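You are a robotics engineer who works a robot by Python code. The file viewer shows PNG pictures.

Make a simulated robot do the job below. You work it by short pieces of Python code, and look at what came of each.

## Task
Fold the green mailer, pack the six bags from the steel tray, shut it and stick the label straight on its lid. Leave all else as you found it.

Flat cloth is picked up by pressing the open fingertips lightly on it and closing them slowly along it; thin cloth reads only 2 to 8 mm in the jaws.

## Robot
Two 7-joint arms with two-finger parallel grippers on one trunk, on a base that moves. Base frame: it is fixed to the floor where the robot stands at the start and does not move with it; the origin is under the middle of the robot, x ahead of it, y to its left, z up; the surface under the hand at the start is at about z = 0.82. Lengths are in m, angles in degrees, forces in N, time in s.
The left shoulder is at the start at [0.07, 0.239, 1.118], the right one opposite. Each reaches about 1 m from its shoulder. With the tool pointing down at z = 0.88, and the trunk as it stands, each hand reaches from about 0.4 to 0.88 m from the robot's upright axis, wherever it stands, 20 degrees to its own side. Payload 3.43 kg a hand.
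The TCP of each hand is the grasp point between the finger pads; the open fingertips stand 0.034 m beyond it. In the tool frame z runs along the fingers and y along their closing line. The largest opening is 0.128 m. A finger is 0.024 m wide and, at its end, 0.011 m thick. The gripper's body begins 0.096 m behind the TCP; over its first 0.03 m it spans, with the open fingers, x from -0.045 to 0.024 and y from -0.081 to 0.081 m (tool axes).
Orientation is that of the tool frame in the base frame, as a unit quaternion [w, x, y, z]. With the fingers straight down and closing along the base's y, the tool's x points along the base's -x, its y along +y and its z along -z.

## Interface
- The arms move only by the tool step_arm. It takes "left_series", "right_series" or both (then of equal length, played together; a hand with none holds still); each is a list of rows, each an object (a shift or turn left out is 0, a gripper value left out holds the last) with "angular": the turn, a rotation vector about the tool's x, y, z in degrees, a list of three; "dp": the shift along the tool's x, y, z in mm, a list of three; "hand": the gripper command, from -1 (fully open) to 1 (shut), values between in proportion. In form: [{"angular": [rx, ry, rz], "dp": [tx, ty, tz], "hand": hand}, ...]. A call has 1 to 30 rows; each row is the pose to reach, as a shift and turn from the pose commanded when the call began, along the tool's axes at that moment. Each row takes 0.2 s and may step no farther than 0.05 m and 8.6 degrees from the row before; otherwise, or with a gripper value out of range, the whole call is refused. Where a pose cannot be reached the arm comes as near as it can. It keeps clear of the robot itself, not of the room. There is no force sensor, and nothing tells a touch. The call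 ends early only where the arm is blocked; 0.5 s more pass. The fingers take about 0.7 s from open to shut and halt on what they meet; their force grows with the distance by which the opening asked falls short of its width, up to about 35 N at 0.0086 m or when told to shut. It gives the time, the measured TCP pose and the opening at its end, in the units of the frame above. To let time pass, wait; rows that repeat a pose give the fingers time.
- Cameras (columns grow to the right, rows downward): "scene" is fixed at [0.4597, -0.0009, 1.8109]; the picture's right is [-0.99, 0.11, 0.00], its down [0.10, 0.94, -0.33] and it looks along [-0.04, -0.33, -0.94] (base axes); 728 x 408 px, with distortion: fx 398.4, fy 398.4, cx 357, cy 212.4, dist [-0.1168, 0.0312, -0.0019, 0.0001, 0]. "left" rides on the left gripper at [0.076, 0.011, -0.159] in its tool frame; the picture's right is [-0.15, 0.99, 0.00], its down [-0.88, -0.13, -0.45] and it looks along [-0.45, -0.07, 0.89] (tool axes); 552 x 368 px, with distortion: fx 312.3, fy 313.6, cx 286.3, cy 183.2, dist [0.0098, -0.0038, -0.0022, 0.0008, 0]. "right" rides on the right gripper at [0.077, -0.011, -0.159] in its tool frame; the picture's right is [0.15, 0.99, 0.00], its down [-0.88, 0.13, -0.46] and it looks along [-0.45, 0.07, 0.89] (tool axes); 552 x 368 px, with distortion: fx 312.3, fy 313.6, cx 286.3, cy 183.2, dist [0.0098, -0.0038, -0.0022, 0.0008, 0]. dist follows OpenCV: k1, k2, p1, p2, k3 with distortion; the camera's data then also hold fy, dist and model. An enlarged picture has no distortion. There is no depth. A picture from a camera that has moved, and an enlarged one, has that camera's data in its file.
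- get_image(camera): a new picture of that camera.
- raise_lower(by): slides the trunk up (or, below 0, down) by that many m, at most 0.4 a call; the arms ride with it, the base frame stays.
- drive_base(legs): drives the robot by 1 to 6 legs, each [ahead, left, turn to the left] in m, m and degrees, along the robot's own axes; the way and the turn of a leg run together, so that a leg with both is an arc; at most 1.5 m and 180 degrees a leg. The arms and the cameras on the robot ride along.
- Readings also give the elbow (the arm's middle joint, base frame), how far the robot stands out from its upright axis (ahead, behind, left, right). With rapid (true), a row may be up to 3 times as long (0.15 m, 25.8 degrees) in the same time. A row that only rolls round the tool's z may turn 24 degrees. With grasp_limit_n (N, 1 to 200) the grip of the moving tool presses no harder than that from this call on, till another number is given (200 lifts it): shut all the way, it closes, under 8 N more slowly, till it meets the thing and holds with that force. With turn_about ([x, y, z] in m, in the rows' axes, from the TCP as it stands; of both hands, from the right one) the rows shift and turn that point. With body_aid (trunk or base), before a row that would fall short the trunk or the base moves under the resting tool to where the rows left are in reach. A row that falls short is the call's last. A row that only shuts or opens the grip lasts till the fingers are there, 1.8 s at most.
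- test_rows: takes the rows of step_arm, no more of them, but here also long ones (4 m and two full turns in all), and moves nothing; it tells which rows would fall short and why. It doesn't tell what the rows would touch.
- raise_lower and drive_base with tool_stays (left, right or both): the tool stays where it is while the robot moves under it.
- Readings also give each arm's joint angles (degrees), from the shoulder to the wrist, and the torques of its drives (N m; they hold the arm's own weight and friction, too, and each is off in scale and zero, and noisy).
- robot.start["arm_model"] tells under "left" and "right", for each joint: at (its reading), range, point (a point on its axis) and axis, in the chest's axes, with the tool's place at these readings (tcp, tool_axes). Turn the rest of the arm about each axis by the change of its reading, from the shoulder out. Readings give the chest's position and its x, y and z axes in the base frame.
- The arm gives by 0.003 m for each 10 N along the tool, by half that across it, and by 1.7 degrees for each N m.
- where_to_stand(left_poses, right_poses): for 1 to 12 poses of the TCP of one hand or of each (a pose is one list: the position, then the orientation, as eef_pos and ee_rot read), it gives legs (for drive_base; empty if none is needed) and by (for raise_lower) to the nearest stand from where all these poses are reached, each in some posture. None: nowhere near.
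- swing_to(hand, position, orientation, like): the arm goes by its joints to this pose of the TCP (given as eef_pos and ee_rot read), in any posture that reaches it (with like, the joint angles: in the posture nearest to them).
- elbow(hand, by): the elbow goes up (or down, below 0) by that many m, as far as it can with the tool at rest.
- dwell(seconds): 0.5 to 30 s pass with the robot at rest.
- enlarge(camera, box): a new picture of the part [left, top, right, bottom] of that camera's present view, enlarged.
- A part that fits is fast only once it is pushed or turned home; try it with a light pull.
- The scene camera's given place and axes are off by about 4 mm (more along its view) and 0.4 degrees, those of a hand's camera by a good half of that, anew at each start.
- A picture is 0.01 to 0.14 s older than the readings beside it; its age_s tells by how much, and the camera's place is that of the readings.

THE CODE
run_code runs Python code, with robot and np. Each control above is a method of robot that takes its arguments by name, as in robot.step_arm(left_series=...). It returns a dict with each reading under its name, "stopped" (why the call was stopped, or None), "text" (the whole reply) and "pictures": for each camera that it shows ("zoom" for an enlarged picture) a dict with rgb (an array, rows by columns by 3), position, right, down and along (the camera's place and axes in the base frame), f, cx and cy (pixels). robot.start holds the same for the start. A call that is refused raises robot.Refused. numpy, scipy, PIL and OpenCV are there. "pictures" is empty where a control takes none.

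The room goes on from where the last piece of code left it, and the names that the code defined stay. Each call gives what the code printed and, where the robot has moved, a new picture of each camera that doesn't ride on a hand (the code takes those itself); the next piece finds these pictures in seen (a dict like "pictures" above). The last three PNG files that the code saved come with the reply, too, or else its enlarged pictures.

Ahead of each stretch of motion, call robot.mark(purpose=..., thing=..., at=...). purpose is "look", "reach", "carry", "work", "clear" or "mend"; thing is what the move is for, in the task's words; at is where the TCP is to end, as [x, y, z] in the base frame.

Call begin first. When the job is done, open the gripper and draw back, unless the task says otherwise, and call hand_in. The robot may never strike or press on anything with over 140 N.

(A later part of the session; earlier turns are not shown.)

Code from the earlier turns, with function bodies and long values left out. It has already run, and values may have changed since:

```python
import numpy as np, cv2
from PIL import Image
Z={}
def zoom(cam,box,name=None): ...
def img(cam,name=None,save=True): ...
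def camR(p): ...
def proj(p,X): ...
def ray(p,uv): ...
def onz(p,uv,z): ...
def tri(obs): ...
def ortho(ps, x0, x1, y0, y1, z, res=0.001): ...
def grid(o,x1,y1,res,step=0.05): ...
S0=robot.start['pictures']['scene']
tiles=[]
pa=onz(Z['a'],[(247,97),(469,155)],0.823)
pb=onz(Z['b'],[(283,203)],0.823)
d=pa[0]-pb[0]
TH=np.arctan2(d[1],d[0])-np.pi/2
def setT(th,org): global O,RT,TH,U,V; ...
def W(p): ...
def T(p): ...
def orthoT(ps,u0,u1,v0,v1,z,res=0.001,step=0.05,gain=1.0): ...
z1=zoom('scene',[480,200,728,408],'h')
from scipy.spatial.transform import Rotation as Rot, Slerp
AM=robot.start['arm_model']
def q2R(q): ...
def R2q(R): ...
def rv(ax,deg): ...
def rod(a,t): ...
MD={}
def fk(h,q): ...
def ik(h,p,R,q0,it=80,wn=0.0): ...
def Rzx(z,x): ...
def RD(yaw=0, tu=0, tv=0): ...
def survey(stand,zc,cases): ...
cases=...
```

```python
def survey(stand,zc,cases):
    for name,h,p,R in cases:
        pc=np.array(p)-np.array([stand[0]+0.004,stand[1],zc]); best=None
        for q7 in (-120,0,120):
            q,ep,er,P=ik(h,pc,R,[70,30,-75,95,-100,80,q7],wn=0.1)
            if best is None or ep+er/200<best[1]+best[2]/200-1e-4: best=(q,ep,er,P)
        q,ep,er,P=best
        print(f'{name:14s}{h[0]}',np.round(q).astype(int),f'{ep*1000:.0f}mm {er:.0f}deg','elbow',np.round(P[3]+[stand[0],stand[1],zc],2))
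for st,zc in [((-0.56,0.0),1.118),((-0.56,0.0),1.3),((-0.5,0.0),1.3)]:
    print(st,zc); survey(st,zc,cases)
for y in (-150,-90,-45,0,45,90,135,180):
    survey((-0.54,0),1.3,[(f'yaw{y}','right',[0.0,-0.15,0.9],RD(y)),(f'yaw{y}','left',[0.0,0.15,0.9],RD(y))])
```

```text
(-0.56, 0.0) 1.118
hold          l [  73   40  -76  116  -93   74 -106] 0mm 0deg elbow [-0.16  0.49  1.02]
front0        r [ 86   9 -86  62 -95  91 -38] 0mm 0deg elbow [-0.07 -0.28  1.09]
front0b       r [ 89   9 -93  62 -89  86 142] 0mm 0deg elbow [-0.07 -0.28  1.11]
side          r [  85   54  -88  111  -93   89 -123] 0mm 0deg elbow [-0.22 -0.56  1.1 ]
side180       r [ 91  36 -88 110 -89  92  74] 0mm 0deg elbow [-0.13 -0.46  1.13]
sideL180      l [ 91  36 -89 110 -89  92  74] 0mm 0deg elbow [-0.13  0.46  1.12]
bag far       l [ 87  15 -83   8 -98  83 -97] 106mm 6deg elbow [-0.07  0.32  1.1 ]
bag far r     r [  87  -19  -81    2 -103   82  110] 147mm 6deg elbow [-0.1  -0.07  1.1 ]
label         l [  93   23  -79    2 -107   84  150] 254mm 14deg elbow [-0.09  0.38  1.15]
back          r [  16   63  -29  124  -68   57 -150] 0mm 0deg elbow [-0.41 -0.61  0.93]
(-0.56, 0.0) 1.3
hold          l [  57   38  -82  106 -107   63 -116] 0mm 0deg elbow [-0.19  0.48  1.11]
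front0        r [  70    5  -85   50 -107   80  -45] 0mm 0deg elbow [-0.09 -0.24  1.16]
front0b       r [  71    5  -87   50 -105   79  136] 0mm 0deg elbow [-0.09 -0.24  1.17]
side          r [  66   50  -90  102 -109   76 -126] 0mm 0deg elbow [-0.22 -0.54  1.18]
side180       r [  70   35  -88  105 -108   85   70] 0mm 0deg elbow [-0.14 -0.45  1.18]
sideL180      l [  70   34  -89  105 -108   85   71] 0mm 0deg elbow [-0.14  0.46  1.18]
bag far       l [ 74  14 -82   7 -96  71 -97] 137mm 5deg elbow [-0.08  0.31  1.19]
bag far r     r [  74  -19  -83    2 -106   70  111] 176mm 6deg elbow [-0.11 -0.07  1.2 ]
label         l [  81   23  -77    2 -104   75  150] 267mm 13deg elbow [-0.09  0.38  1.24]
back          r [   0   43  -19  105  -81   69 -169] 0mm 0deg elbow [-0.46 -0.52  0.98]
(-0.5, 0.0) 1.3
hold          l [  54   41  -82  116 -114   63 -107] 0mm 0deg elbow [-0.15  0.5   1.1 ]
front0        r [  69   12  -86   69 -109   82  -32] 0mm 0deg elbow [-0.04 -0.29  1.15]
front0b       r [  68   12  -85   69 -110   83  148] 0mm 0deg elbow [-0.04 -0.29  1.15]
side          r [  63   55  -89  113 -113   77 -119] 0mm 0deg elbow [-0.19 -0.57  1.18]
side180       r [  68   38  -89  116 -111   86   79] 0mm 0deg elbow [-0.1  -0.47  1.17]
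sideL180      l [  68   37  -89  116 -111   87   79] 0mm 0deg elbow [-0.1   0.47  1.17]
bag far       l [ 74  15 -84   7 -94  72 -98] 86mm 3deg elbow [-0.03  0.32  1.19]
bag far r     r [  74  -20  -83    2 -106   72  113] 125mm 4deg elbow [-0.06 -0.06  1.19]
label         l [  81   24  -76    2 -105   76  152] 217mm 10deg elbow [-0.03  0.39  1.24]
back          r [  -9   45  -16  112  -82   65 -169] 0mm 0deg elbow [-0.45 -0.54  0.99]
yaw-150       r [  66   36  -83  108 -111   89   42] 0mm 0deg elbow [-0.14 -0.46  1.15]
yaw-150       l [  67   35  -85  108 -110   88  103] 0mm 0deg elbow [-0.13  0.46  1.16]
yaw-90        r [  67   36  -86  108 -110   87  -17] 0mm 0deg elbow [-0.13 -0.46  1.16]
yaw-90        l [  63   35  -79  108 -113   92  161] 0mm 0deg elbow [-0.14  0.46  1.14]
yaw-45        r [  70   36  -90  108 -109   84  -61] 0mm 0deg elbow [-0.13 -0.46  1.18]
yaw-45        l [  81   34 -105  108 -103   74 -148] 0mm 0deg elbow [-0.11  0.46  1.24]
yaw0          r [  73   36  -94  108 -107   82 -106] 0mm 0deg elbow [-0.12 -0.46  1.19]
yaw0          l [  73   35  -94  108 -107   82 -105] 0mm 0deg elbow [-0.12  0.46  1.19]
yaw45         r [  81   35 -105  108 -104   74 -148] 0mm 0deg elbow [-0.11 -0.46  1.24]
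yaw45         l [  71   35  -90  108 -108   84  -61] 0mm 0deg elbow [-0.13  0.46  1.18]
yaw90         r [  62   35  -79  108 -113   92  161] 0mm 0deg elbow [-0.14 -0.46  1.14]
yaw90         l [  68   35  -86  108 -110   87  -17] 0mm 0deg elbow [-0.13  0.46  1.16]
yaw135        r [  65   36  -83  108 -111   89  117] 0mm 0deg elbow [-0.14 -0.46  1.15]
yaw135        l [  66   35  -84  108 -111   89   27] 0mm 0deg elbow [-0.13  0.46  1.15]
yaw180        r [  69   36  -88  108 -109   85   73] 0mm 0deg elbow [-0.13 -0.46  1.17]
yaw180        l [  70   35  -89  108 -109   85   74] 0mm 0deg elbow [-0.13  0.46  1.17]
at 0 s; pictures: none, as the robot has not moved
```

```python
ST={}
def upd(r,reset=()):
    global last
    last=r
    for h in ('left','right'):
        if h+'_eef_pos' in r:
            ST[h+'_m']=(T(r[h+'_eef_pos']),RT.T@q2R(r[h+'_ee_rot']))
            if h in reset: ST[h]=(ST[h+'_m'][0].copy(),ST[h+'_m'][1].copy())
def show(r=None):
    r=r or last
    for h in ('left','right'):
        pm,Rm=ST[h+'_m']; pc,Rc=ST[h]
        print(h,'T',np.round(pm,4),'err mm',np.round((pm-pc)*1000,1),'rot err',np.round(np.degrees(Rot.from_matrix(Rm@Rc.T).as_rotvec()),1),'gap',r[h+'_finger_gap'],'q',r[h+'_joint angles'],'tau',r[h+'_joint torques'],'elb',np.round(T(r[h+'_elbow']),2))
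    print('t',r['time'],'stopped',r['stopped'],'base',r['robot x, y, heading'],'chest',np.round(T(r['chest position']),3))
def mark(purpose,thing,at): robot.mark(purpose=purpose,thing=thing,at=[float(x) for x in W(at)])
def drive_to(u,v,hd=0.0,**k):
    x,y,h=last['robot x, y, heading']; tgt=W([u,v,0]); th=np.radians(np.degrees(TH)+hd-h)
    d=rv([0,0,1],-h)@(tgt-[x,y,0]); s=np.sinc(th/2/np.pi); l=rv([0,0,1],-np.degrees(th)/2)@d/s
    r=robot.drive_base(legs=[[float(l[0]),float(l[1]),float(np.degrees(th))]],**k); upd(r,('left','right')); return r
upd(robot.start,('left','right'))
mark('reach','green mailer',[-0.02,0.06,0.86])
r=robot.raise_lower(by=0.15); upd(r,('left','right'))
r=drive_to(-0.55,0.0); print(r['text']); show()
```

```text
time: 5.4
left_eef_pos: [0.5389, -0.5133, 1.1943]
left_ee_rot: [-0.001, 0.188, 0.982, 0.001]
left_finger_gap: 0.1282
left_joint angles: [96.1, 4.4, -71.9, 59.3, -94.3, 109.0, -124.8]
left_joint torques: [25.58, 2.88, 7.53, -0.8, 0.03, -0.16, 0.15]
left_elbow: [0.4338, -0.2082, 1.3247]
right_eef_pos: [0.0004, -0.802, 1.2198]
right_ee_rot: [0.0, 0.189, 0.982, 0.0]
right_finger_gap: 0.128
right_joint angles: [36.4, 92.3, -0.2, 131.2, -63.0, 115.0, -133.5]
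right_joint torques: [7.64, 18.0, 2.48, -2.61, -0.33, -0.1, -0.29]
right_elbow: [-0.2889, -0.8977, 1.3014]
trunk travel left (down, up): [-0.749, 0.191]
robot x, y, heading: [-0.1161, -0.2457, -21.8]
stands out: [0.765, 0.299, 0.324, 0.745]
chest position: [-0.1154, -0.2501, 1.2688]
chest axes: [[0.9285, -0.3712, -0.0035], [0.3712, 0.9285, 0.0015], [0.0027, -0.0027, 1.0]]
left T [ 0.158  -0.0071  1.1943] err mm [0. 0. 0.] rot err [0. 0. 0.] gap 0.1282 q [96.1, 4.4, -71.9, 59.3, -94.3, 109.0, -124.8] tau [25.58, 2.88, 7.53, -0.8, 0.03, -0.16, 0.15] elb [-0.05  0.24  1.32]
right T [-0.2359 -0.4742  1.2198] err mm [0. 0. 0.] rot err [0. 0. 0.] gap 0.128 q [36.4, 92.3, -0.2, 131.2, -63.0, 115.0, -133.5] tau [7.64, 18.0, 2.48, -2.61, -0.33, -0.1, -0.29] elb [-0.47 -0.67  1.3 ]
t 5.4 stopped None base [-0.1161, -0.2457, -21.8] chest [-0.547 -0.004  1.269]
at 5 s; pictures: scene
```

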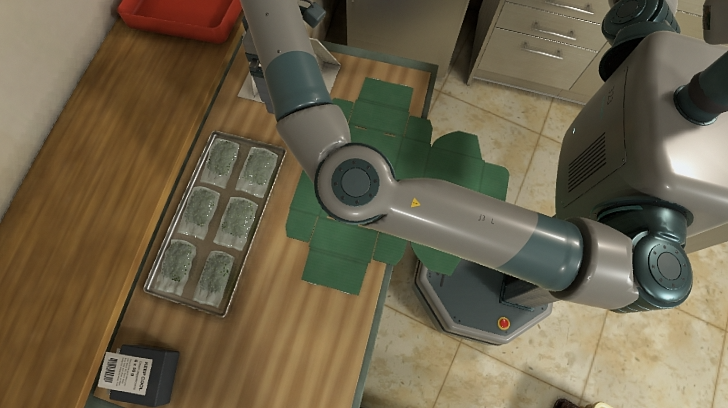

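```python
S1=seen['scene']
z1=zoom('scene',[85,335,205,408],'lab'); Image.fromarray(z1['rgb']).save('lab.png')
z1=zoom('scene',[500,340,640,408],'shoe'); Image.fromarray(z1['rgb']).save('shoe.png')
print(T(onz(S1,[(530,403),(600,405)],0.05)))
L1=img('left','L1')
```

```text
lab 4.74 times; it has an f, cx and cy of its own 1887.0 1433.3 -599.0 (409, 728, 3)
shoe 4.53 times; it has an f, cx and cy of its own 1805.6 -666.9 -577.2 (409, 728, 3)
[[-0.8648  0.4732  0.05  ]
 [-1.1688  0.4139  0.05  ]]
at 5 s; pictures: lab.png, shoe.png, L1.png
```

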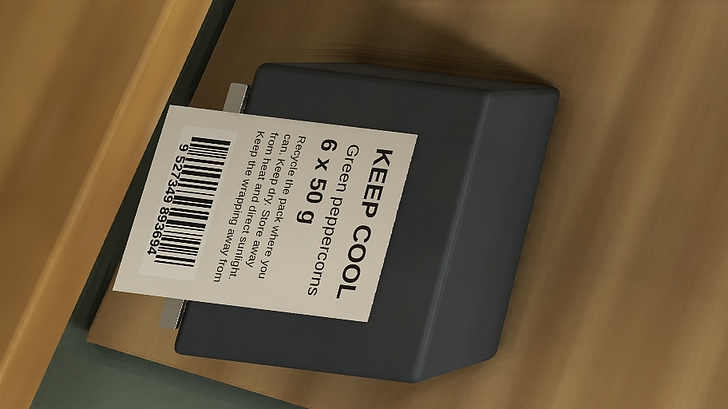

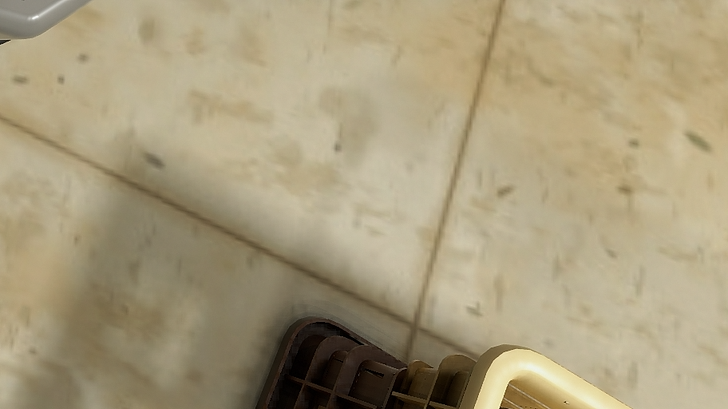

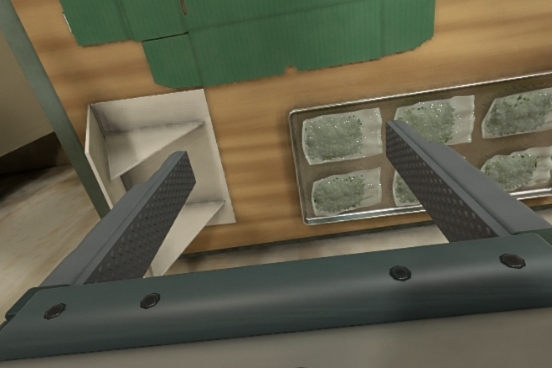

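```python
from scipy.interpolate import CubicSpline, PchipInterpolator
from scipy.spatial.transform import RotationSpline
GAP={'left':0.128,'right':0.128}
def g2h(g): return float(np.clip(1-g/0.064,-1,1))
def dense(h,wps,start=None,lin=False):
    # wps: list of (p,R,gap); None keeps the one before. returns function of s in [0,1] and its cost in rows at full speed
    p0,R0,g0=start or (ST[h][0],ST[h][1],GAP[h]); P=[np.array(p0,float)];Rs=[R0];G=[g0]
    for p,R,g in wps:
        P.append(P[-1] if p is None else np.array(p,float)); Rs.append(Rs[-1] if R is None else R); G.append(G[-1] if g is None else g)
    d=[max(np.linalg.norm(P[i+1]-P[i])/0.05,np.degrees(Rot.from_matrix(Rs[i+1]@Rs[i].T).magnitude())/8.6,abs(G[i+1]-G[i])/0.04,1e-3) for i in range(len(P)-1)]
    s=np.r_[0,np.cumsum(d)]; tot=s[-1]; s=s/tot
    fp=(lambda t:np.array([np.interp(t,s,np.array(P)[:,k]) for k in range(3)])) if lin else PchipInterpolator(s,np.array(P))
    fr=Slerp(s,Rot.from_matrix(np.array(Rs)))
    return (lambda t:(fp(min(max(t,0),1)),fr(min(max(t,0),1)).as_matrix(),float(np.interp(t,s,G)))),tot
def ease(n,k=0.25):
    t=(np.arange(n)+0.5)/n; w=np.minimum(1,np.minimum(t,1-t)/k+0.25); return np.cumsum(w)/w.sum()
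def oklim(seq,p0,R0):
    for p,R,g in seq:
        if np.linalg.norm(p-p0)>0.049 or np.degrees(Rot.from_matrix(R@R0.T).magnitude())>8.5: return False
        p0,R0=p,R
    return True
def plan(left=None,right=None,n=None,speed=0.9,lin=False,k=0.2):
    F={h:dense(h,w,lin=lin) for h,w in (('left',left),('right',right)) if w}
    n=n or max(2,int(np.ceil(max(f[1] for f in F.values())/speed*1.15)))
    while True:
        out={h:[f[0](t) for t in ease(n,k)] for h,f in F.items()}
        if all(oklim(out[h],*ST[h]) for h in out): return out
        n+=1
def rows_of(h,seq,base=None):
    p0,R0=base or ST[h]
    return [{'dp':[float(x) for x in R0.T@(p-p0)*1000],'angular':[float(x) for x in np.degrees(Rot.from_matrix(R0.T@R).as_rotvec())],'hand':g2h(g)} for p,R,g in seq]
def run(seqs,**kw):
    n=len(next(iter(seqs.values()))); nc=int(np.ceil(n/30)); m=int(np.ceil(n/nc))
    for i in range(0,n,m):
        r=robot.step_arm(**{h+'_series':rows_of(h,s[i:i+m]) for h,s in seqs.items()},**kw)
        for h,s in seqs.items():
            p,R,g=s[i:i+m][-1]; ST[h]=(np.array(p),R); GAP[h]=g
        upd(r)
        if r['stopped'] or 'short' in r['text']:
            print('!!',r['text']); return r
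    return r
def go(left=None,right=None,n=None,speed=0.9,lin=False,k=0.2,**kw): return run(plan(left,right,n,speed,lin,k),**kw)
def test(seqs):
    n=len(next(iter(seqs.values()))); idx=np.unique(np.linspace(0,n-1,min(n,30)).astype(int))
    r=robot.test_rows(**{h+'_series':rows_of(h,[s[i] for i in idx]) for h,s in seqs.items()}); print(n,'rows:',r['text'])
def tcp_for(pt,R,loc): return np.array(pt,float)-R@np.array(loc,float)
def sim(h,seq,every=3):
    q=np.array(last[h+'_joint angles']); c=T(last['chest position']); Rc=RT.T@np.array(last['chest axes']).T
    for i,(p,R,g) in enumerate(seq):
        q,ep,er,P=ik(h,Rc.T@(p-c),Rc.T@R,q)
        if i%every==0 or i==len(seq)-1: print(h[0],i,np.round(p,3),np.round(q).astype(int),f'{ep*1000:.0f}mm','elb',np.round(Rc@P[3]+c,2),'wr',np.round(Rc@P[5]+c,2))
ZT=0.822
RLh=RD(90,0,40); pLh=tcp_for([-0.03,0.07,ZT+0.03],RLh,[-0.012,0,0.034])
RRf=RD(-90,2,0); pRf=tcp_for([0.170,-0.05,ZT+0.035],RRf,[0,0.064,0.034])
print(RLh,pLh,RRf,pRf)
sq=plan(left=[([0.03,0.13,1.0],RD(60,0,28),0.07),(pLh,RLh,0.055)],right=[([0.02,-0.17,1.06],RD(-60,1,0),None),(pRf,RRf,None)])
test(sq); sim('left',sq['left']); sim('right',sq['right'])
```

```text
[[-0.     -1.      0.    ]
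 [-0.766   0.     -0.6428]
 [ 0.6428 -0.     -0.766 ]] [-0.03    0.0827  0.8858] [[-0.      0.9994 -0.0349]
 [ 1.      0.      0.    ]
 [ 0.     -0.0349 -0.9994]] [ 0.1072 -0.05    0.8932]
17 rows: right hand would fall short: row 11, 12, 13, 14, 15, 16, 17 (row 11: joint 1, 2 at its end (1 is at the shoulder); short by 0.005 m and 1.0 degrees; another posture of the arm reaches the last pose; with body_aid the robot looks for a place from which the rows are in reach)
l 0 [0.153 0.004 1.188] [  95    6  -71   61  -94  109 -122] 0mm elb [-0.05  0.25  1.32] wr [0.16 0.01 1.42]
l 3 [0.118 0.066 1.141] [  87   19  -67   78  -90  105 -102] 0mm elb [-0.07  0.35  1.26] wr [0.13 0.1  1.37]
l 6 [0.081 0.11  1.083] [ 77  31 -64  92 -89  98 -84] 0mm elb [-0.1   0.43  1.2 ] wr [0.1  0.18 1.31]
l 9 [0.043 0.129 1.023] [ 67  39 -61 103 -90  86 -67] 0mm elb [-0.15  0.49  1.15] wr [0.05 0.23 1.24]
l 12 [0.007 0.122 0.958] [ 56  43 -60 109 -93  75 -52] 0mm elb [-0.2   0.51  1.1 ] wr [0.01 0.25 1.16]
l 15 [-0.025  0.089  0.895] [ 46  43 -60 111 -98  65 -38] 0mm elb [-0.23  0.51  1.05] wr [-0.02  0.24  1.08]
l 16 [-0.03   0.083  0.886] [ 45  42 -60 111 -99  64 -36] 0mm elb [-0.23  0.5   1.04] wr [-0.03  0.23  1.07]
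r 0 [-0.223 -0.46   1.217] [  18  101   10  131  -63  104 -134] 0mm elb [-0.48 -0.66  1.36] wr [-0.22 -0.46  1.45]
r 3 [-0.145 -0.37   1.19 ] [ -14  125   23  129  -60   73 -115] 0mm elb [-0.39 -0.59  1.51] wr [-0.14 -0.37  1.43]
r 6 [-0.066 -0.278  1.141] [-33 143  29 122 -57  57 -92] 0mm elb [-0.27 -0.49  1.55] wr [-0.06 -0.28  1.38]
r 9 [ 0.002 -0.193  1.079] [-57 147  51 111 -68  64 -62] 0mm elb [-0.16 -0.45  1.46] wr [ 0.01 -0.19  1.32]
r 12 [ 0.059 -0.118  1.002] [-66 147  54 108 -76  57 -43] 58mm elb [-0.13 -0.45  1.4 ] wr [ 0.02 -0.19  1.26]
r 15 [ 0.102 -0.058  0.908] [-66 147  46 110 -79  42 -27] 145mm elb [-0.13 -0.46  1.4 ] wr [ 0.01 -0.21  1.22]
r 16 [ 0.107 -0.05   0.893] [-66 147  45 110 -80  40 -24] 159mm elb [-0.13 -0.46  1.4 ] wr [ 0.01 -0.22  1.21]
at 5 s; pictures: scene
```

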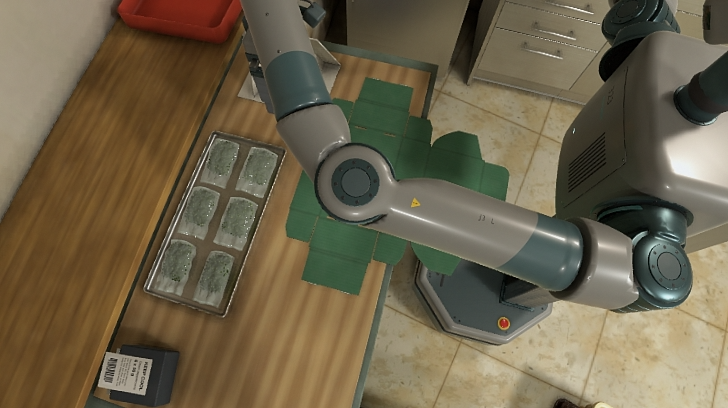

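```python
def chest(): return T(last['chest position']),RT.T@np.array(last['chest axes']).T
def ikT(h,p,R,q0=(70,25,-85,90,-105,80,-30),wn=0.1):
    c,Rc=chest(); q,ep,er,P=ik(h,Rc.T@(np.array(p)-c),Rc.T@R,q0,wn=wn); return q,ep,er,P@Rc.T+c
def simj(h,q1,n=8):
    c,Rc=chest(); q0=np.array(last[h+'_joint angles'])
    for t in np.linspace(0,1,n):
        p,R,P,A=fk(h,q0+(q1-q0)*t); print(np.round(Rc@p+c,3),np.round(Rc@R[:,2],2),'elb',np.round(Rc@P[3]+c,2))
def swing(h,p,R,like=None):
    k={} if like is None else {'like':[float(x) for x in like]}
    r=robot.swing_to(hand=h,position=[float(x) for x in W(p)],orientation=R2q(RT@R),**k); upd(r)
    ST[h]=(np.array(p,float),R)
    if r['stopped']: print(r['text'])
    return r
pR1=np.array([0.10,-0.06,0.96])
q1,ep,er,P=ikT('right',pR1,RRf); print(q1,ep,er,P[3]); simj('right',q1)
# stand's top corner
print(T(tri([(Z['c'],(447,98)),(L1,(89,104))])[0]),T(tri([(Z['c'],(447,98)),(L1,(84,148))])[0]),tri([(Z['c'],(447,98)),(L1,(84,148))])[1])
for o in [[(Z['b'],(143,339)),(L1,(291,66))],[(Z['b'],(182,180)),(L1,(204,88))],[(Z['a'],(128,171)),(L1,(434,37))]]:
    X,e=tri(o); print(T(X),e)
```

```text
[ 84.9986  18.4836 -93.4345  82.4262 -92.2344  85.2554 -26.0047] 4.268884681652205e-06 0.0014492187702117142 [-0.067  -0.3471  1.2311]
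[-0.239 -0.473  1.222] [ 0. -0. -1.] elb [-0.47 -0.67  1.3 ]
[-0.175 -0.446  1.175] [-0.02  0.2  -0.98] elb [-0.41 -0.66  1.24]
[-0.109 -0.399  1.129] [-0.06  0.34 -0.94] elb [-0.35 -0.64  1.19]
[-0.049 -0.333  1.086] [-0.11  0.4  -0.91] elb [-0.28 -0.6   1.17]
[-0.    -0.255  1.047] [-0.16  0.39 -0.91] elb [-0.21 -0.55  1.16]
[ 0.037 -0.177  1.011] [-0.18  0.31 -0.93] elb [-0.15 -0.49  1.17]
[ 0.067 -0.109  0.981] [-0.15  0.17 -0.97] elb [-0.1  -0.42  1.19]
[ 0.1  -0.06  0.96] [-0.03  0.   -1.  ] elb [-0.07 -0.35  1.23]
[ 0.0995 -0.055   1.251 ] [ 0.1442 -0.1537  1.1328] [3.9 3.9]
[0.1444 0.0038 0.8399] [3.2 3.2]
[ 0.1576 -0.1386  0.8345] [3.7 3.7]
[0.1384 0.2211 0.8347] [4.5 4.5]
at 5 s; pictures: none, as the robot has not moved
```

```python
X,e=tri([(Z['rc'],(452,257)),(L1,(291,66))]); print('notch',T(X),e)
X,e=tri([(Z['rc'],(220,63)),(L1,(142,40))]); print('ear',T(X),e)
pLh=tcp_for([-0.03,0.07,0.87],RLh,[-0.012,0,0.034])
mark('reach','green mailer (hold its base down)',tcp_for([-0.03,0.07,0.823],RLh,[-0.012,0,0.034]))
go(left=[([0.03,0.13,1.0],RD(60,0,28),0.07),(pLh,RLh,0.055)])
mark('reach','front wall of the green mailer',[0.107,-0.05,0.858])
swing('right',[0.105,-0.05,0.95],RRf,like=q1); show()
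L2=img('left','L2');R2=img('right','R2')
```

```text
notch [0.1428 0.0004 0.8356] [2.6 2.6]
ear [ 0.0736 -0.2127  0.8418] [2. 2.]
left T [-0.0285  0.0822  0.9017] err mm [ 1.5 -0.5 -2.1] rot err [ 0.  -0.1 -0.2] gap 0.0549 q [57.8, 46.1, -76.2, 113.0, -94.3, 53.7, -32.4] tau [16.82, 7.65, 9.22, 1.62, 0.18, -1.07, 0.26] elb [-0.2   0.53  1.1 ]
right T [ 0.1056 -0.0509  0.9491] err mm [ 0.6 -0.9 -0.9] rot err [-0.1  0.  -0.1] gap 0.128 q [84.4, 17.4, -93.3, 81.7, -92.9, 85.2, -25.6] tau [30.68, 1.17, 5.54, 1.79, -0.17, -0.15, -0.19] elb [-0.06 -0.34  1.23]
t 14.0 stopped None base [-0.116, -0.2456, -21.8] chest [-0.545 -0.     1.268]
at 14 s; pictures: scene, L2.png, R2.png
```

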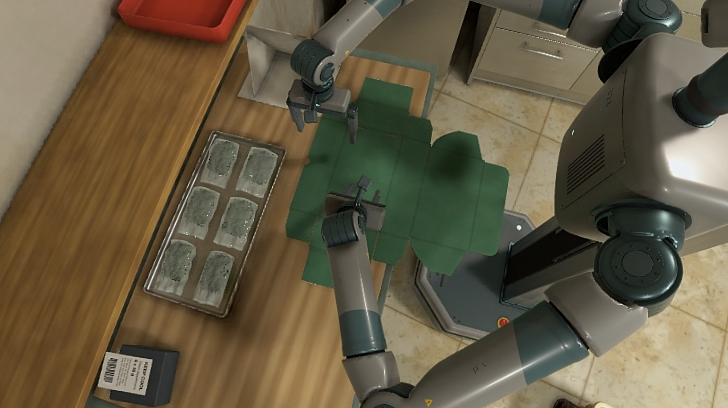

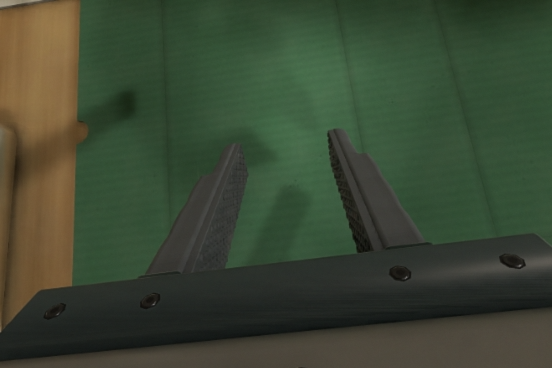

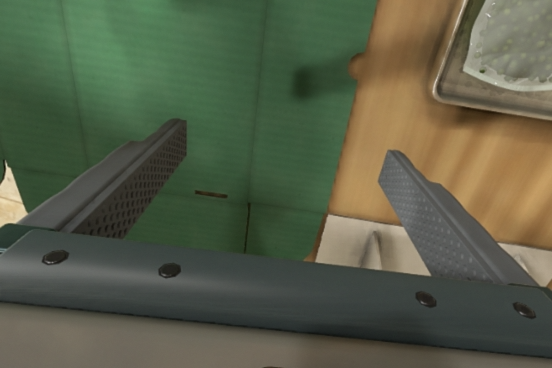

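```python
S2=seen['scene']
zoom('right',[160,20,400,240],'r2a');zoom('left',[40,60,280,220],'l2a');zoom('scene',[270,70,390,160],'s2a')
```

```text
r2a 1.71 times; it has an f, cx and cy of its own 532.6 286.8 275.5 (372, 552, 3)
l2a 2.31 times; it has an f, cx and cy of its own 719.9 566.3 284.3 (372, 552, 3)
s2a 4.42 times; it has an f, cx and cy of its own 1759.6 485.9 640.3 (409, 728, 3)
at 14 s; pictures: 044_zoom.png, 045_zoom.png, 046_zoom.png
```

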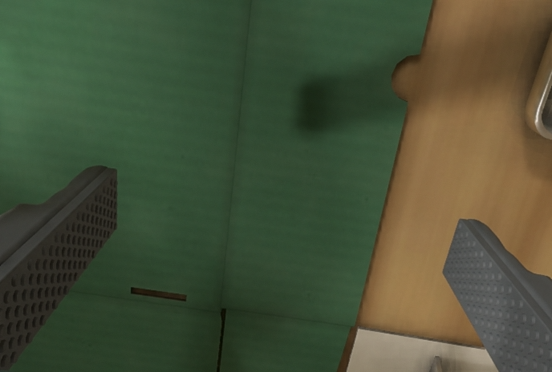

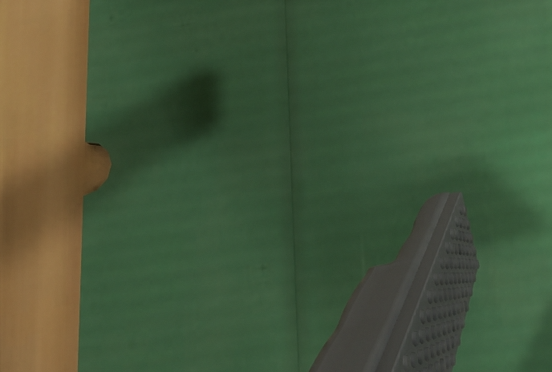

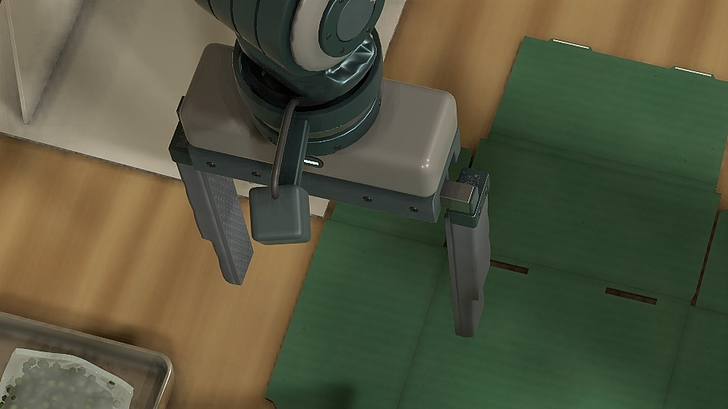

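```python
from scipy.optimize import least_squares
def corr(p,x):
    # x: 3 shift (camera axes, m), 3 rot (camera axes, rad)
    C=camR(p); u_,_,v_=np.linalg.svd(C); C=u_@v_
    q=dict(p); q['position']=p['position']+x[:3]@C; C2=Rot.from_rotvec(x[3:6]).as_matrix().T@C
    q['right'],q['down'],q['along']=C2; return q
Z['L1']=L1;Z['L2']=L2;Z['R2']=R2
CAM={k:'scene' for k in ['a','b','c','d','e','f','s2a']}; CAM.update({k:'right' for k in ['ra','rb','rc','r2a','R2','R0']}); CAM.update({k:'left' for k in ['L1','L2','l2a','L0']})
feats={'notch':[('b',143,339),('rc',452,257),('L1',291,66),('r2a',391,77),('l2a',111,166)],
'rfs_far':[('b',309,214),('r2a',186,298)],'rfs_near':[('b',349,223),('r2a',131,290),('ra',399,264),('s2a',528,271)],
'rns_far':[('b',414,239),('ra',437,180),('s2a',606,290)],'rns_near':[('ra',463,122),('s2a',657,301)],
'lfs':[('a',302,104),('rb',126,223)],'slitFR':[('b',283,203),('r2a',224,310)],'cornR':[('b',347,31),('ra',55,179),('s2a',525,37)],
'cornL':[('a',397,388),('rb',454,206)],'slitFL':[('a',247,97),('rb',96,268)],'slitBL':[('a',469,155),('rb',260,74)],'slitBR':[('ra',474,72),('s2a',693,305)],
'stand':[('b',182,180),('r2a',357,328),('L1',204,88),('rc',288,194)]}
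def tp(h,loc): p,R=ST[h+'_m']; return W(p+R@np.array(loc))
PR,RR_=ST['right_m']; PL,RL_=ST['left_m']
names=list(feats); X0=np.array([T(onz(Z[feats[n][0][0]],[feats[n][0][1:]],0.825)[0])[:2] for n in names])
def res(x,verbose=False):
    c={'scene':x[0:6],'left':x[6:12],'right':x[12:18]}; z=x[18]; w=x[19]; XY=x[20:].reshape(-1,2); r=[]
    ZZ={k:corr(Z[k],c[CAM[k]]) for k in CAM}
    def add(k,P,uv,s=1.0):
        p=ZZ[k]; d=np.linalg.norm(P-p['position']); e=(proj(p,P)[0]-uv)/p['f']*d*1000/s; r.extend(e)
        if verbose: print(k,np.round(e*s,1),end=' ')
    for n,xy in zip(names,XY):
        if verbose: print('\n',n,np.round(xy,4),end=' ')
        for k,a,b in feats[n]: add(k,W([xy[0],xy[1],z+(0.002 if n=='stand' else 0)]),(a,b),0.8)
    if verbose: print('\ntips',end=' ')
    for k,loc,uv in [('r2a',[w,-0.064,0.034],(117,168)),('r2a',[w,0.064,0.034],(460,219)),('s2a',[w,0.064,0.034],(236,284)),('s2a',[w,-0.064,0.034],(456,334))]:
        add(k,W(PR+RR_@np.array(loc)),uv,1.0)
    add('l2a',W(PL+RL_@np.array([w,-0.0275,0.034])),(461,193),1.0)
    add('L2',W(PL+RL_@np.array([w,0.0275,0.034])),(328,130),1.0)
    r.extend(x[0:3]/[0.003,0.003,0.006]); r.extend(x[3:6]/np.radians(0.4))
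    for o in (6,12): r.extend(x[o:o+3]/0.002); r.extend(x[o+3:o+6]/np.radians(0.23))
    r.append((w-0.011)/0.002)
    return np.array(r)
sol=least_squares(res,np.r_[np.zeros(18),0.825,0.011,X0.ravel()],x_scale=0.001)
x=sol.x; res(x,True); print('\n',x[:18].reshape(3,6)*[1000,1000,1000,57.3,57.3,57.3],x[18:20],sol.cost)
cov=np.linalg.inv(sol.jac.T@sol.jac); print(np.sqrt(np.diag(cov))[18:24])
```

```text
notch [0.1434 0.0005] b [0.1 0.5] rc [ 1.9 -0. ] L1 [-1.5  0.3] r2a [0.3 0.6] l2a [-0.5  0.2] 
 rfs_far [ 0.053  -0.1366] b [-0.1 -0.3] r2a [-0.2 -0.3] 
 rfs_near [ 0.0207 -0.1369] b [0.3 0. ] r2a [-0.  0.] ra [-0.  -0.1] s2a [-0.4  0. ] 
 rns_far [-0.0305 -0.1368] b [-0.  -0.1] ra [-0.  -0.1] s2a [-0.1  0.2] 
 rns_near [-0.063  -0.1372] ra [-0.3 -0.5] s2a [-0.5  0.6] 
 lfs [0.0353 0.1407] a [0.3 0.4] rb [-0.4  0.1] 
 slitFR [ 0.0755 -0.1408] b [-0.6 -0.6] r2a [-0.6 -0.5] 
 cornR [ 0.0686 -0.3089] b [-0.  -0.3] ra [ 0.3 -0.4] s2a [-0.4 -0.1] 
 cornL [-0.0799  0.3122] a [-0.3  0.1] rb [-0.  -0.3] 
 slitFL [0.0741 0.1454] a [ 0.3 -0.2] rb [0.1 0.4] 
 slitBL [-0.0864  0.1458] a [0.  0.5] rb [-0.4 -0.2] 
 slitBR [-0.086  -0.1415] ra [0.1 0.2] s2a [ 0.2 -0.2] 
 stand [ 0.1551 -0.1388] b [ 0.7 -0.6] r2a [-0.6 -0.2] L1 [ 1.2 -0.3] rc [-1.1  0.9] 
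tips r2a [1.7 0.6] r2a [-0.  -0.1] s2a [2.7 0.6] s2a [-1.8 -0.2] l2a [ 1.5 -0.6] L2 [0.  0.3] 
 [[ 1.1178  1.7001  4.0589  0.1902  0.2296 -0.1392]
 [ 0.8671  0.2194  1.3468 -0.0964 -0.1462 -0.0926]
 [ 1.2702  0.4134  3.5112 -0.0678 -0.1456 -0.0801]] [0.8354 0.0135] 25.75452056912582
[0.0012 0.0006 0.0006 0.0005 0.0006 0.0008]
at 14 s; pictures: none, as the robot has not moved
```

```python
CX={'scene':x[0:6].copy(),'left':x[6:12].copy(),'right':x[12:18].copy()}
F=dict(zip(names,x[20:].reshape(-1,2)))
def reframe(c,dth=0.0):
    keep={k:(W(v[0]),RT@v[1]) for k,v in ST.items()}
    setT(TH+np.radians(dth),W([c[0],c[1],0]))
    for k,v in keep.items(): ST[k]=(T(v[0]),RT.T@v[1])
c=(F['slitFR']+F['slitFL']+F['slitBL']+F['slitBR'])/4
d=(F['slitFL']+F['slitBL']-F['slitFR']-F['slitBR']); dth=np.degrees(np.arctan2(-d[0],d[1])); print(c,dth)
reframe(c,dth)
def C(p,cam): return corr(p,CX[cam])
def img(cam,name=None,save=True):
    p=C(robot.get_image(camera=cam)['pictures'][cam],cam)
    if name: Z[name]=p
    if save: Image.fromarray(p['rgb']).save(f'{name or cam}.png')
    return p
def zoom(cam,box,name=None,save=True):
    z=C(robot.enlarge(camera=cam,box=[int(b) for b in box])['pictures']['zoom'],cam)
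    if name: Z[name]=z
    if save: Image.fromarray(z['rgb']).save(f'{name or cam+"_z"}.png')
    return z
ZB=0.8354
Image.fromarray(orthoT([C(p,'scene') for p in [S0]+[Z[k] for k in 'edfcab']+tiles+[Z['s2a']]][:-1],-0.42,0.23,-0.35,0.35,ZB,0.0005,gain=1.5)).save('ortho.png')
Image.fromarray(orthoT([C(Z['R2'],'right'),C(Z['r2a'],'right')],-0.1,0.25,-0.25,0.1,ZB,0.0005,gain=1.5)).save('ortho2.png')
```

```text
[-0.0057  0.0022] 0.18920323133282413
at 14 s; pictures: ortho.png, ortho2.png
```

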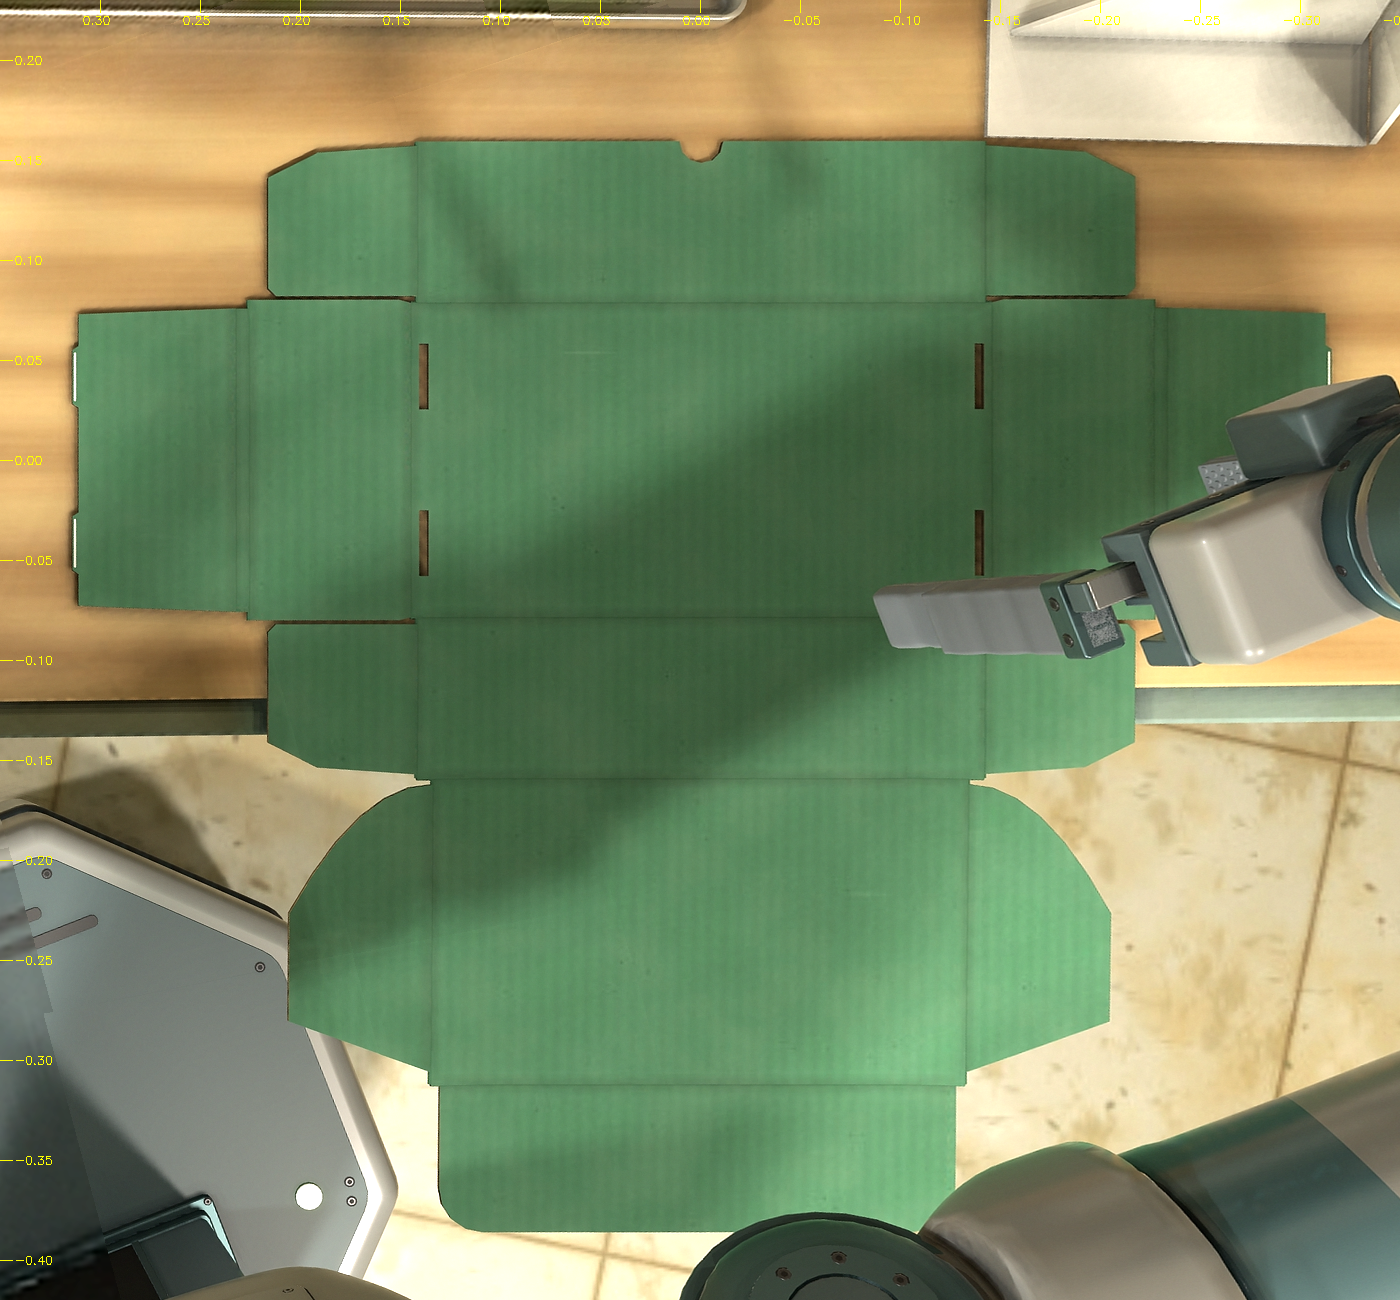

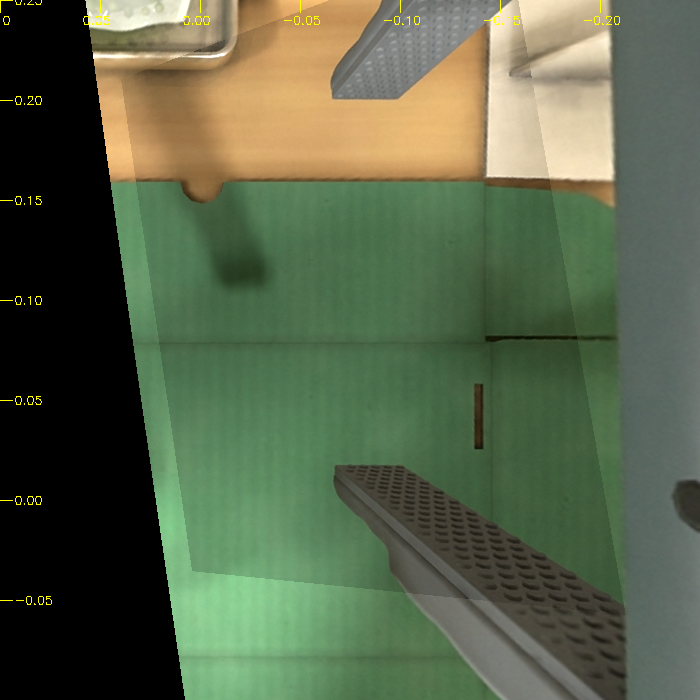

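```python
OFF={h:ST[h+'_m'][0]-ST[h][0] for h in ('left','right')}; print(OFF)
RLh=RD(90,0,40); RRf=RD(-90,2,0)
LT=[-0.012,0,0.034]; PADF=[0,0.064,0.034]
mark('work','green mailer (hold its base down)',tcp_for([-0.028,0.07,ZB],RLh,LT))
go(left=[(tcp_for([-0.028,0.07,ZB+0.008],RLh,LT)-OFF['left'],RLh,None),(tcp_for([-0.028,0.07,ZB-0.003],RLh,LT)-OFF['left'],RLh,None)],
   right=[(tcp_for([0.166,-0.05,ZB+0.02],RRf,PADF)-OFF['right'],RRf,None),(tcp_for([0.165,-0.05,ZB+0.002],RRf,PADF)-OFF['right'],RRf,None)],n=7,k=0.4)
show()
def pt(h,loc): p,R=ST[h+'_m']; return p+R@np.array(loc)
print(pt('left',LT),pt('right',PADF))
img('left','L3'); zoom('right',[330,110,450,190],'r3a'); zoom('left',[180,80,400,200],'l3a')
```

```text
{'left': array([ 0.0015, -0.0005, -0.0021]), 'right': array([ 0.0006, -0.0009, -0.0009])}
left T [-0.0307  0.086   0.869 ] err mm [-1.3  2.9  0.8] rot err [-0.3 -0.  -0.4] gap 0.0551 q [54.8, 46.3, -77.8, 111.3, -95.6, 50.7, -35.1] tau [16.03, 9.49, 6.31, 0.66, 0.11, -0.77, 0.1] elb [-0.21  0.53  1.09]
right T [ 0.1016 -0.0489  0.8754] err mm [-0.1  0.2  0.9] rot err [-0.1  0.  -0.3] gap 0.128 q [78.6, 16.3, -95.9, 79.4, -97.6, 80.0, -25.8] tau [29.23, 0.1, 4.99, 1.72, -0.28, -0.29, -0.27] elb [-0.07 -0.33  1.18]
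t 16.0 stopped None base [-0.116, -0.2456, -21.8] chest [-0.54   0.001  1.27 ]
[-0.0308  0.0732  0.8353] [ 0.1643 -0.0493  0.8391]
at 16 s; pictures: scene, L3.png, r3a.png, l3a.png
```

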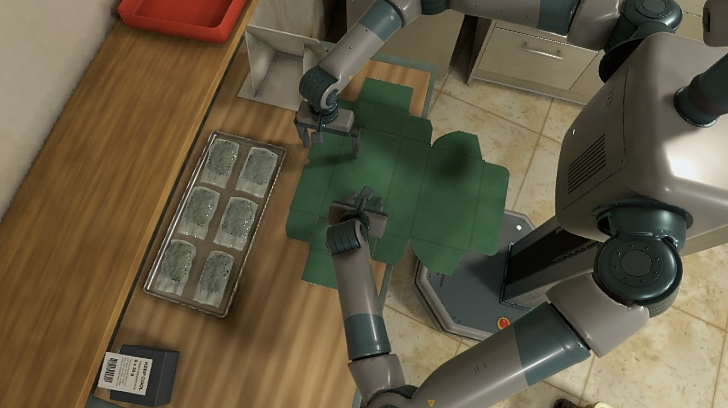

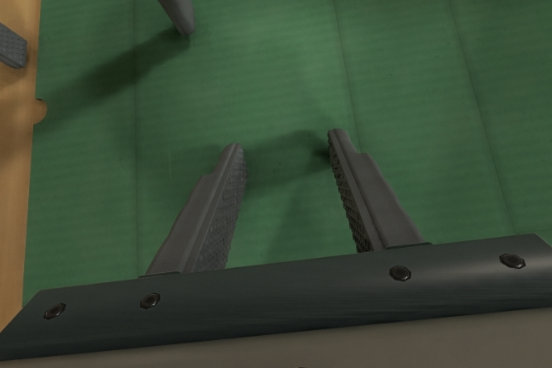

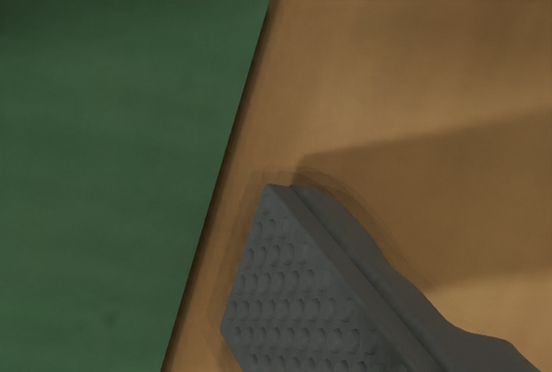

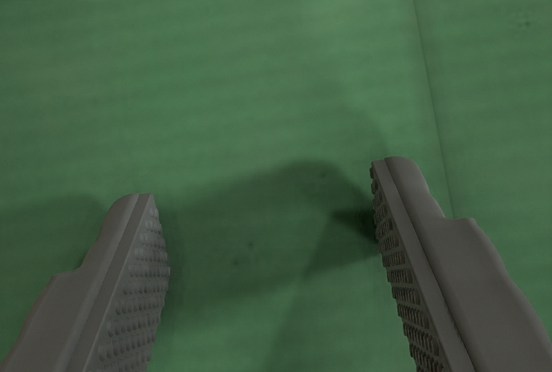

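```python
def rel(h,d): return (ST[h][0]+np.array(d),None,None)
go(left=[rel('left',[0,-0.001,-0.005])],right=[rel('right',[0,0,-0.005])],n=2)
show(); print(pt('left',LT),pt('right',PADF))
zoom('left',[0,10,96,90],'l4a'); zoom('right',[330,110,450,190],'r4a'); img('right','R4')
```

```text
left T [-0.0306  0.0861  0.8687] err mm [-1.2  3.9  5.5] rot err [-0.4 -0.1 -0.3] gap 0.0551 q [54.8, 46.2, -77.8, 111.0, -95.3, 50.7, -35.4] tau [13.29, 8.54, 5.46, -1.2, -0.77, -0.34, 0.2] elb [-0.21  0.53  1.09]
right T [ 0.103  -0.0491  0.8696] err mm [1.4 0.  0.1] rot err [-0.1  0.  -0.3] gap 0.128 q [78.1, 16.0, -96.1, 78.6, -97.9, 79.5, -26.3] tau [29.42, 0.16, 5.05, 1.81, -0.18, -0.27, -0.29] elb [-0.07 -0.33  1.18]
t 17.4 stopped None base [-0.116, -0.2456, -21.8] chest [-0.542 -0.     1.269]
[-0.0306  0.0732  0.835 ] [ 0.1658 -0.0495  0.8333]
at 17 s; pictures: scene, l4a.png, r4a.png, R4.png
```

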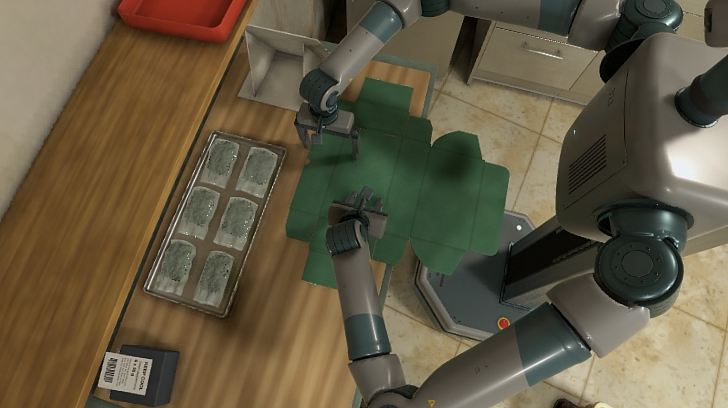

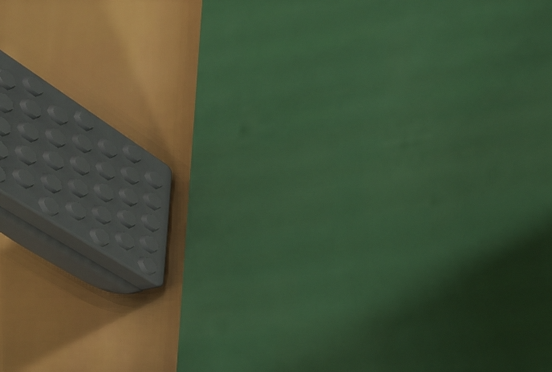

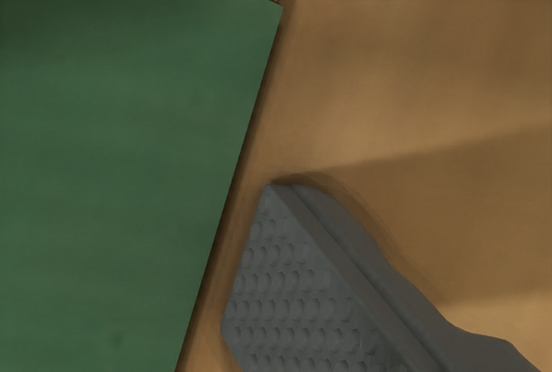

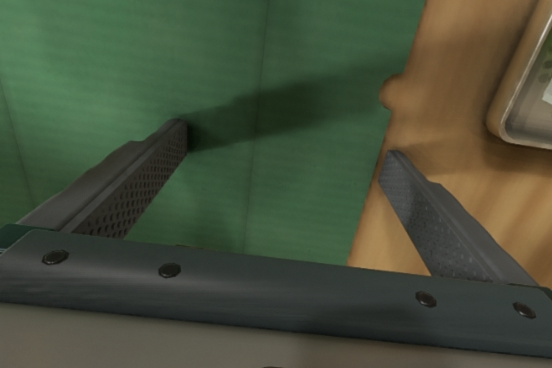

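```python
pc=ST['right'][0]+ST['right'][1]@np.array(PADF); OFF['right']=np.array([0.165,-0.0494,0.8335])-pc; print(OFF)
HU,HZ=0.0787,0.8345
def padpose(u,z,lean,gap=0.128,v=-0.0494):
    R=RD(-90,lean,0); return (tcp_for([u,v,z],R,[0,gap/2,0.034])-OFF['right'],R,gap)
seq=[padpose(0.161,0.8328,2),padpose(0.158,0.8328,2),padpose(0.1565,0.8330,2)]
for th in (2,5,9,14,19,24,29,33,35):
    r_=0.0775-0.001*th/35; t=np.radians(th); seq.append(padpose(HU+r_*np.cos(t),HZ-0.0012+r_*np.sin(t),2+13*th/35))
Lp=(ST['left'][0]+[0,-0.0005,-0.004],ST['left'][1],GAP['left'])
mark('work','front wall of the green mailer',seq[-1][0])
run({'right':seq,'left':[Lp]*len(seq)}); show(); print(pt('right',PADF))
img('left','L5'); img('right','R5')
```

```text
{'left': array([ 0.0015, -0.0005, -0.0021]), 'right': array([ 0.0006, -0.0003,  0.0002])}
left T [-0.0309  0.0861  0.8686] err mm [-1.4  4.4  9.4] rot err [-0.7 -0.  -0.4] gap 0.0551 q [54.6, 46.2, -77.6, 110.7, -94.7, 50.5, -36.3] tau [10.68, 8.84, 2.9, -3.43, -1.05, 0.42, 0.42] elb [-0.21  0.52  1.09]
right T [ 0.0877 -0.0486  0.9288] err mm [-0.1  0.5  2.4] rot err [ 0.  -0.3 -0.1] gap 0.128 q [81.0, 14.0, -92.2, 71.7, -84.5, 90.9, -32.6] tau [31.19, 0.96, 4.95, 1.46, 0.07, 0.0, -0.27] elb [-0.06 -0.32  1.2 ]
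t 20.2 stopped None base [-0.116, -0.2456, -21.8] chest [-0.541 -0.     1.27 ]
[ 0.1409 -0.0486  0.8797]
at 20 s; pictures: scene, L5.png, R5.png
```

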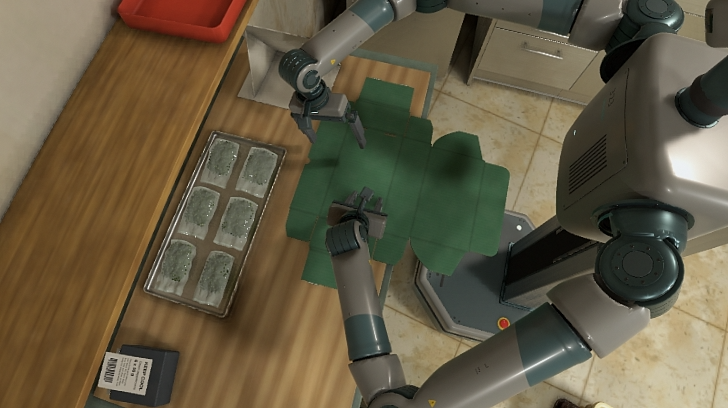

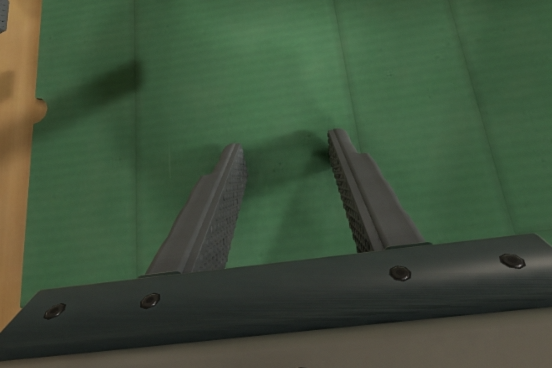

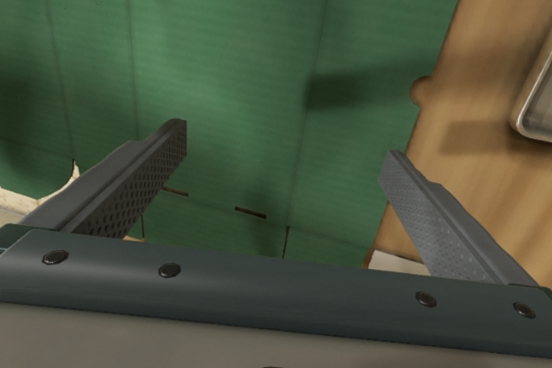

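```python
a=Z['L3']['rgb'];b=Z['L5']['rgb']
Image.fromarray(cv2.resize(np.hstack([a[60:260,0:160],b[60:260,0:160]]),None,fx=4,fy=4,interpolation=cv2.INTER_CUBIC)).save('cmp.png')
zoom('right',[330,50,470,230],'r5a')
Image.fromarray(orthoT([Z['R5'],Z['r5a']],-0.1,0.25,-0.25,0.1,ZB,0.0005,gain=1.5)).save('ortho2.png')
```

```text
at 20 s; pictures: cmp.png, r5a.png, ortho2.png
```

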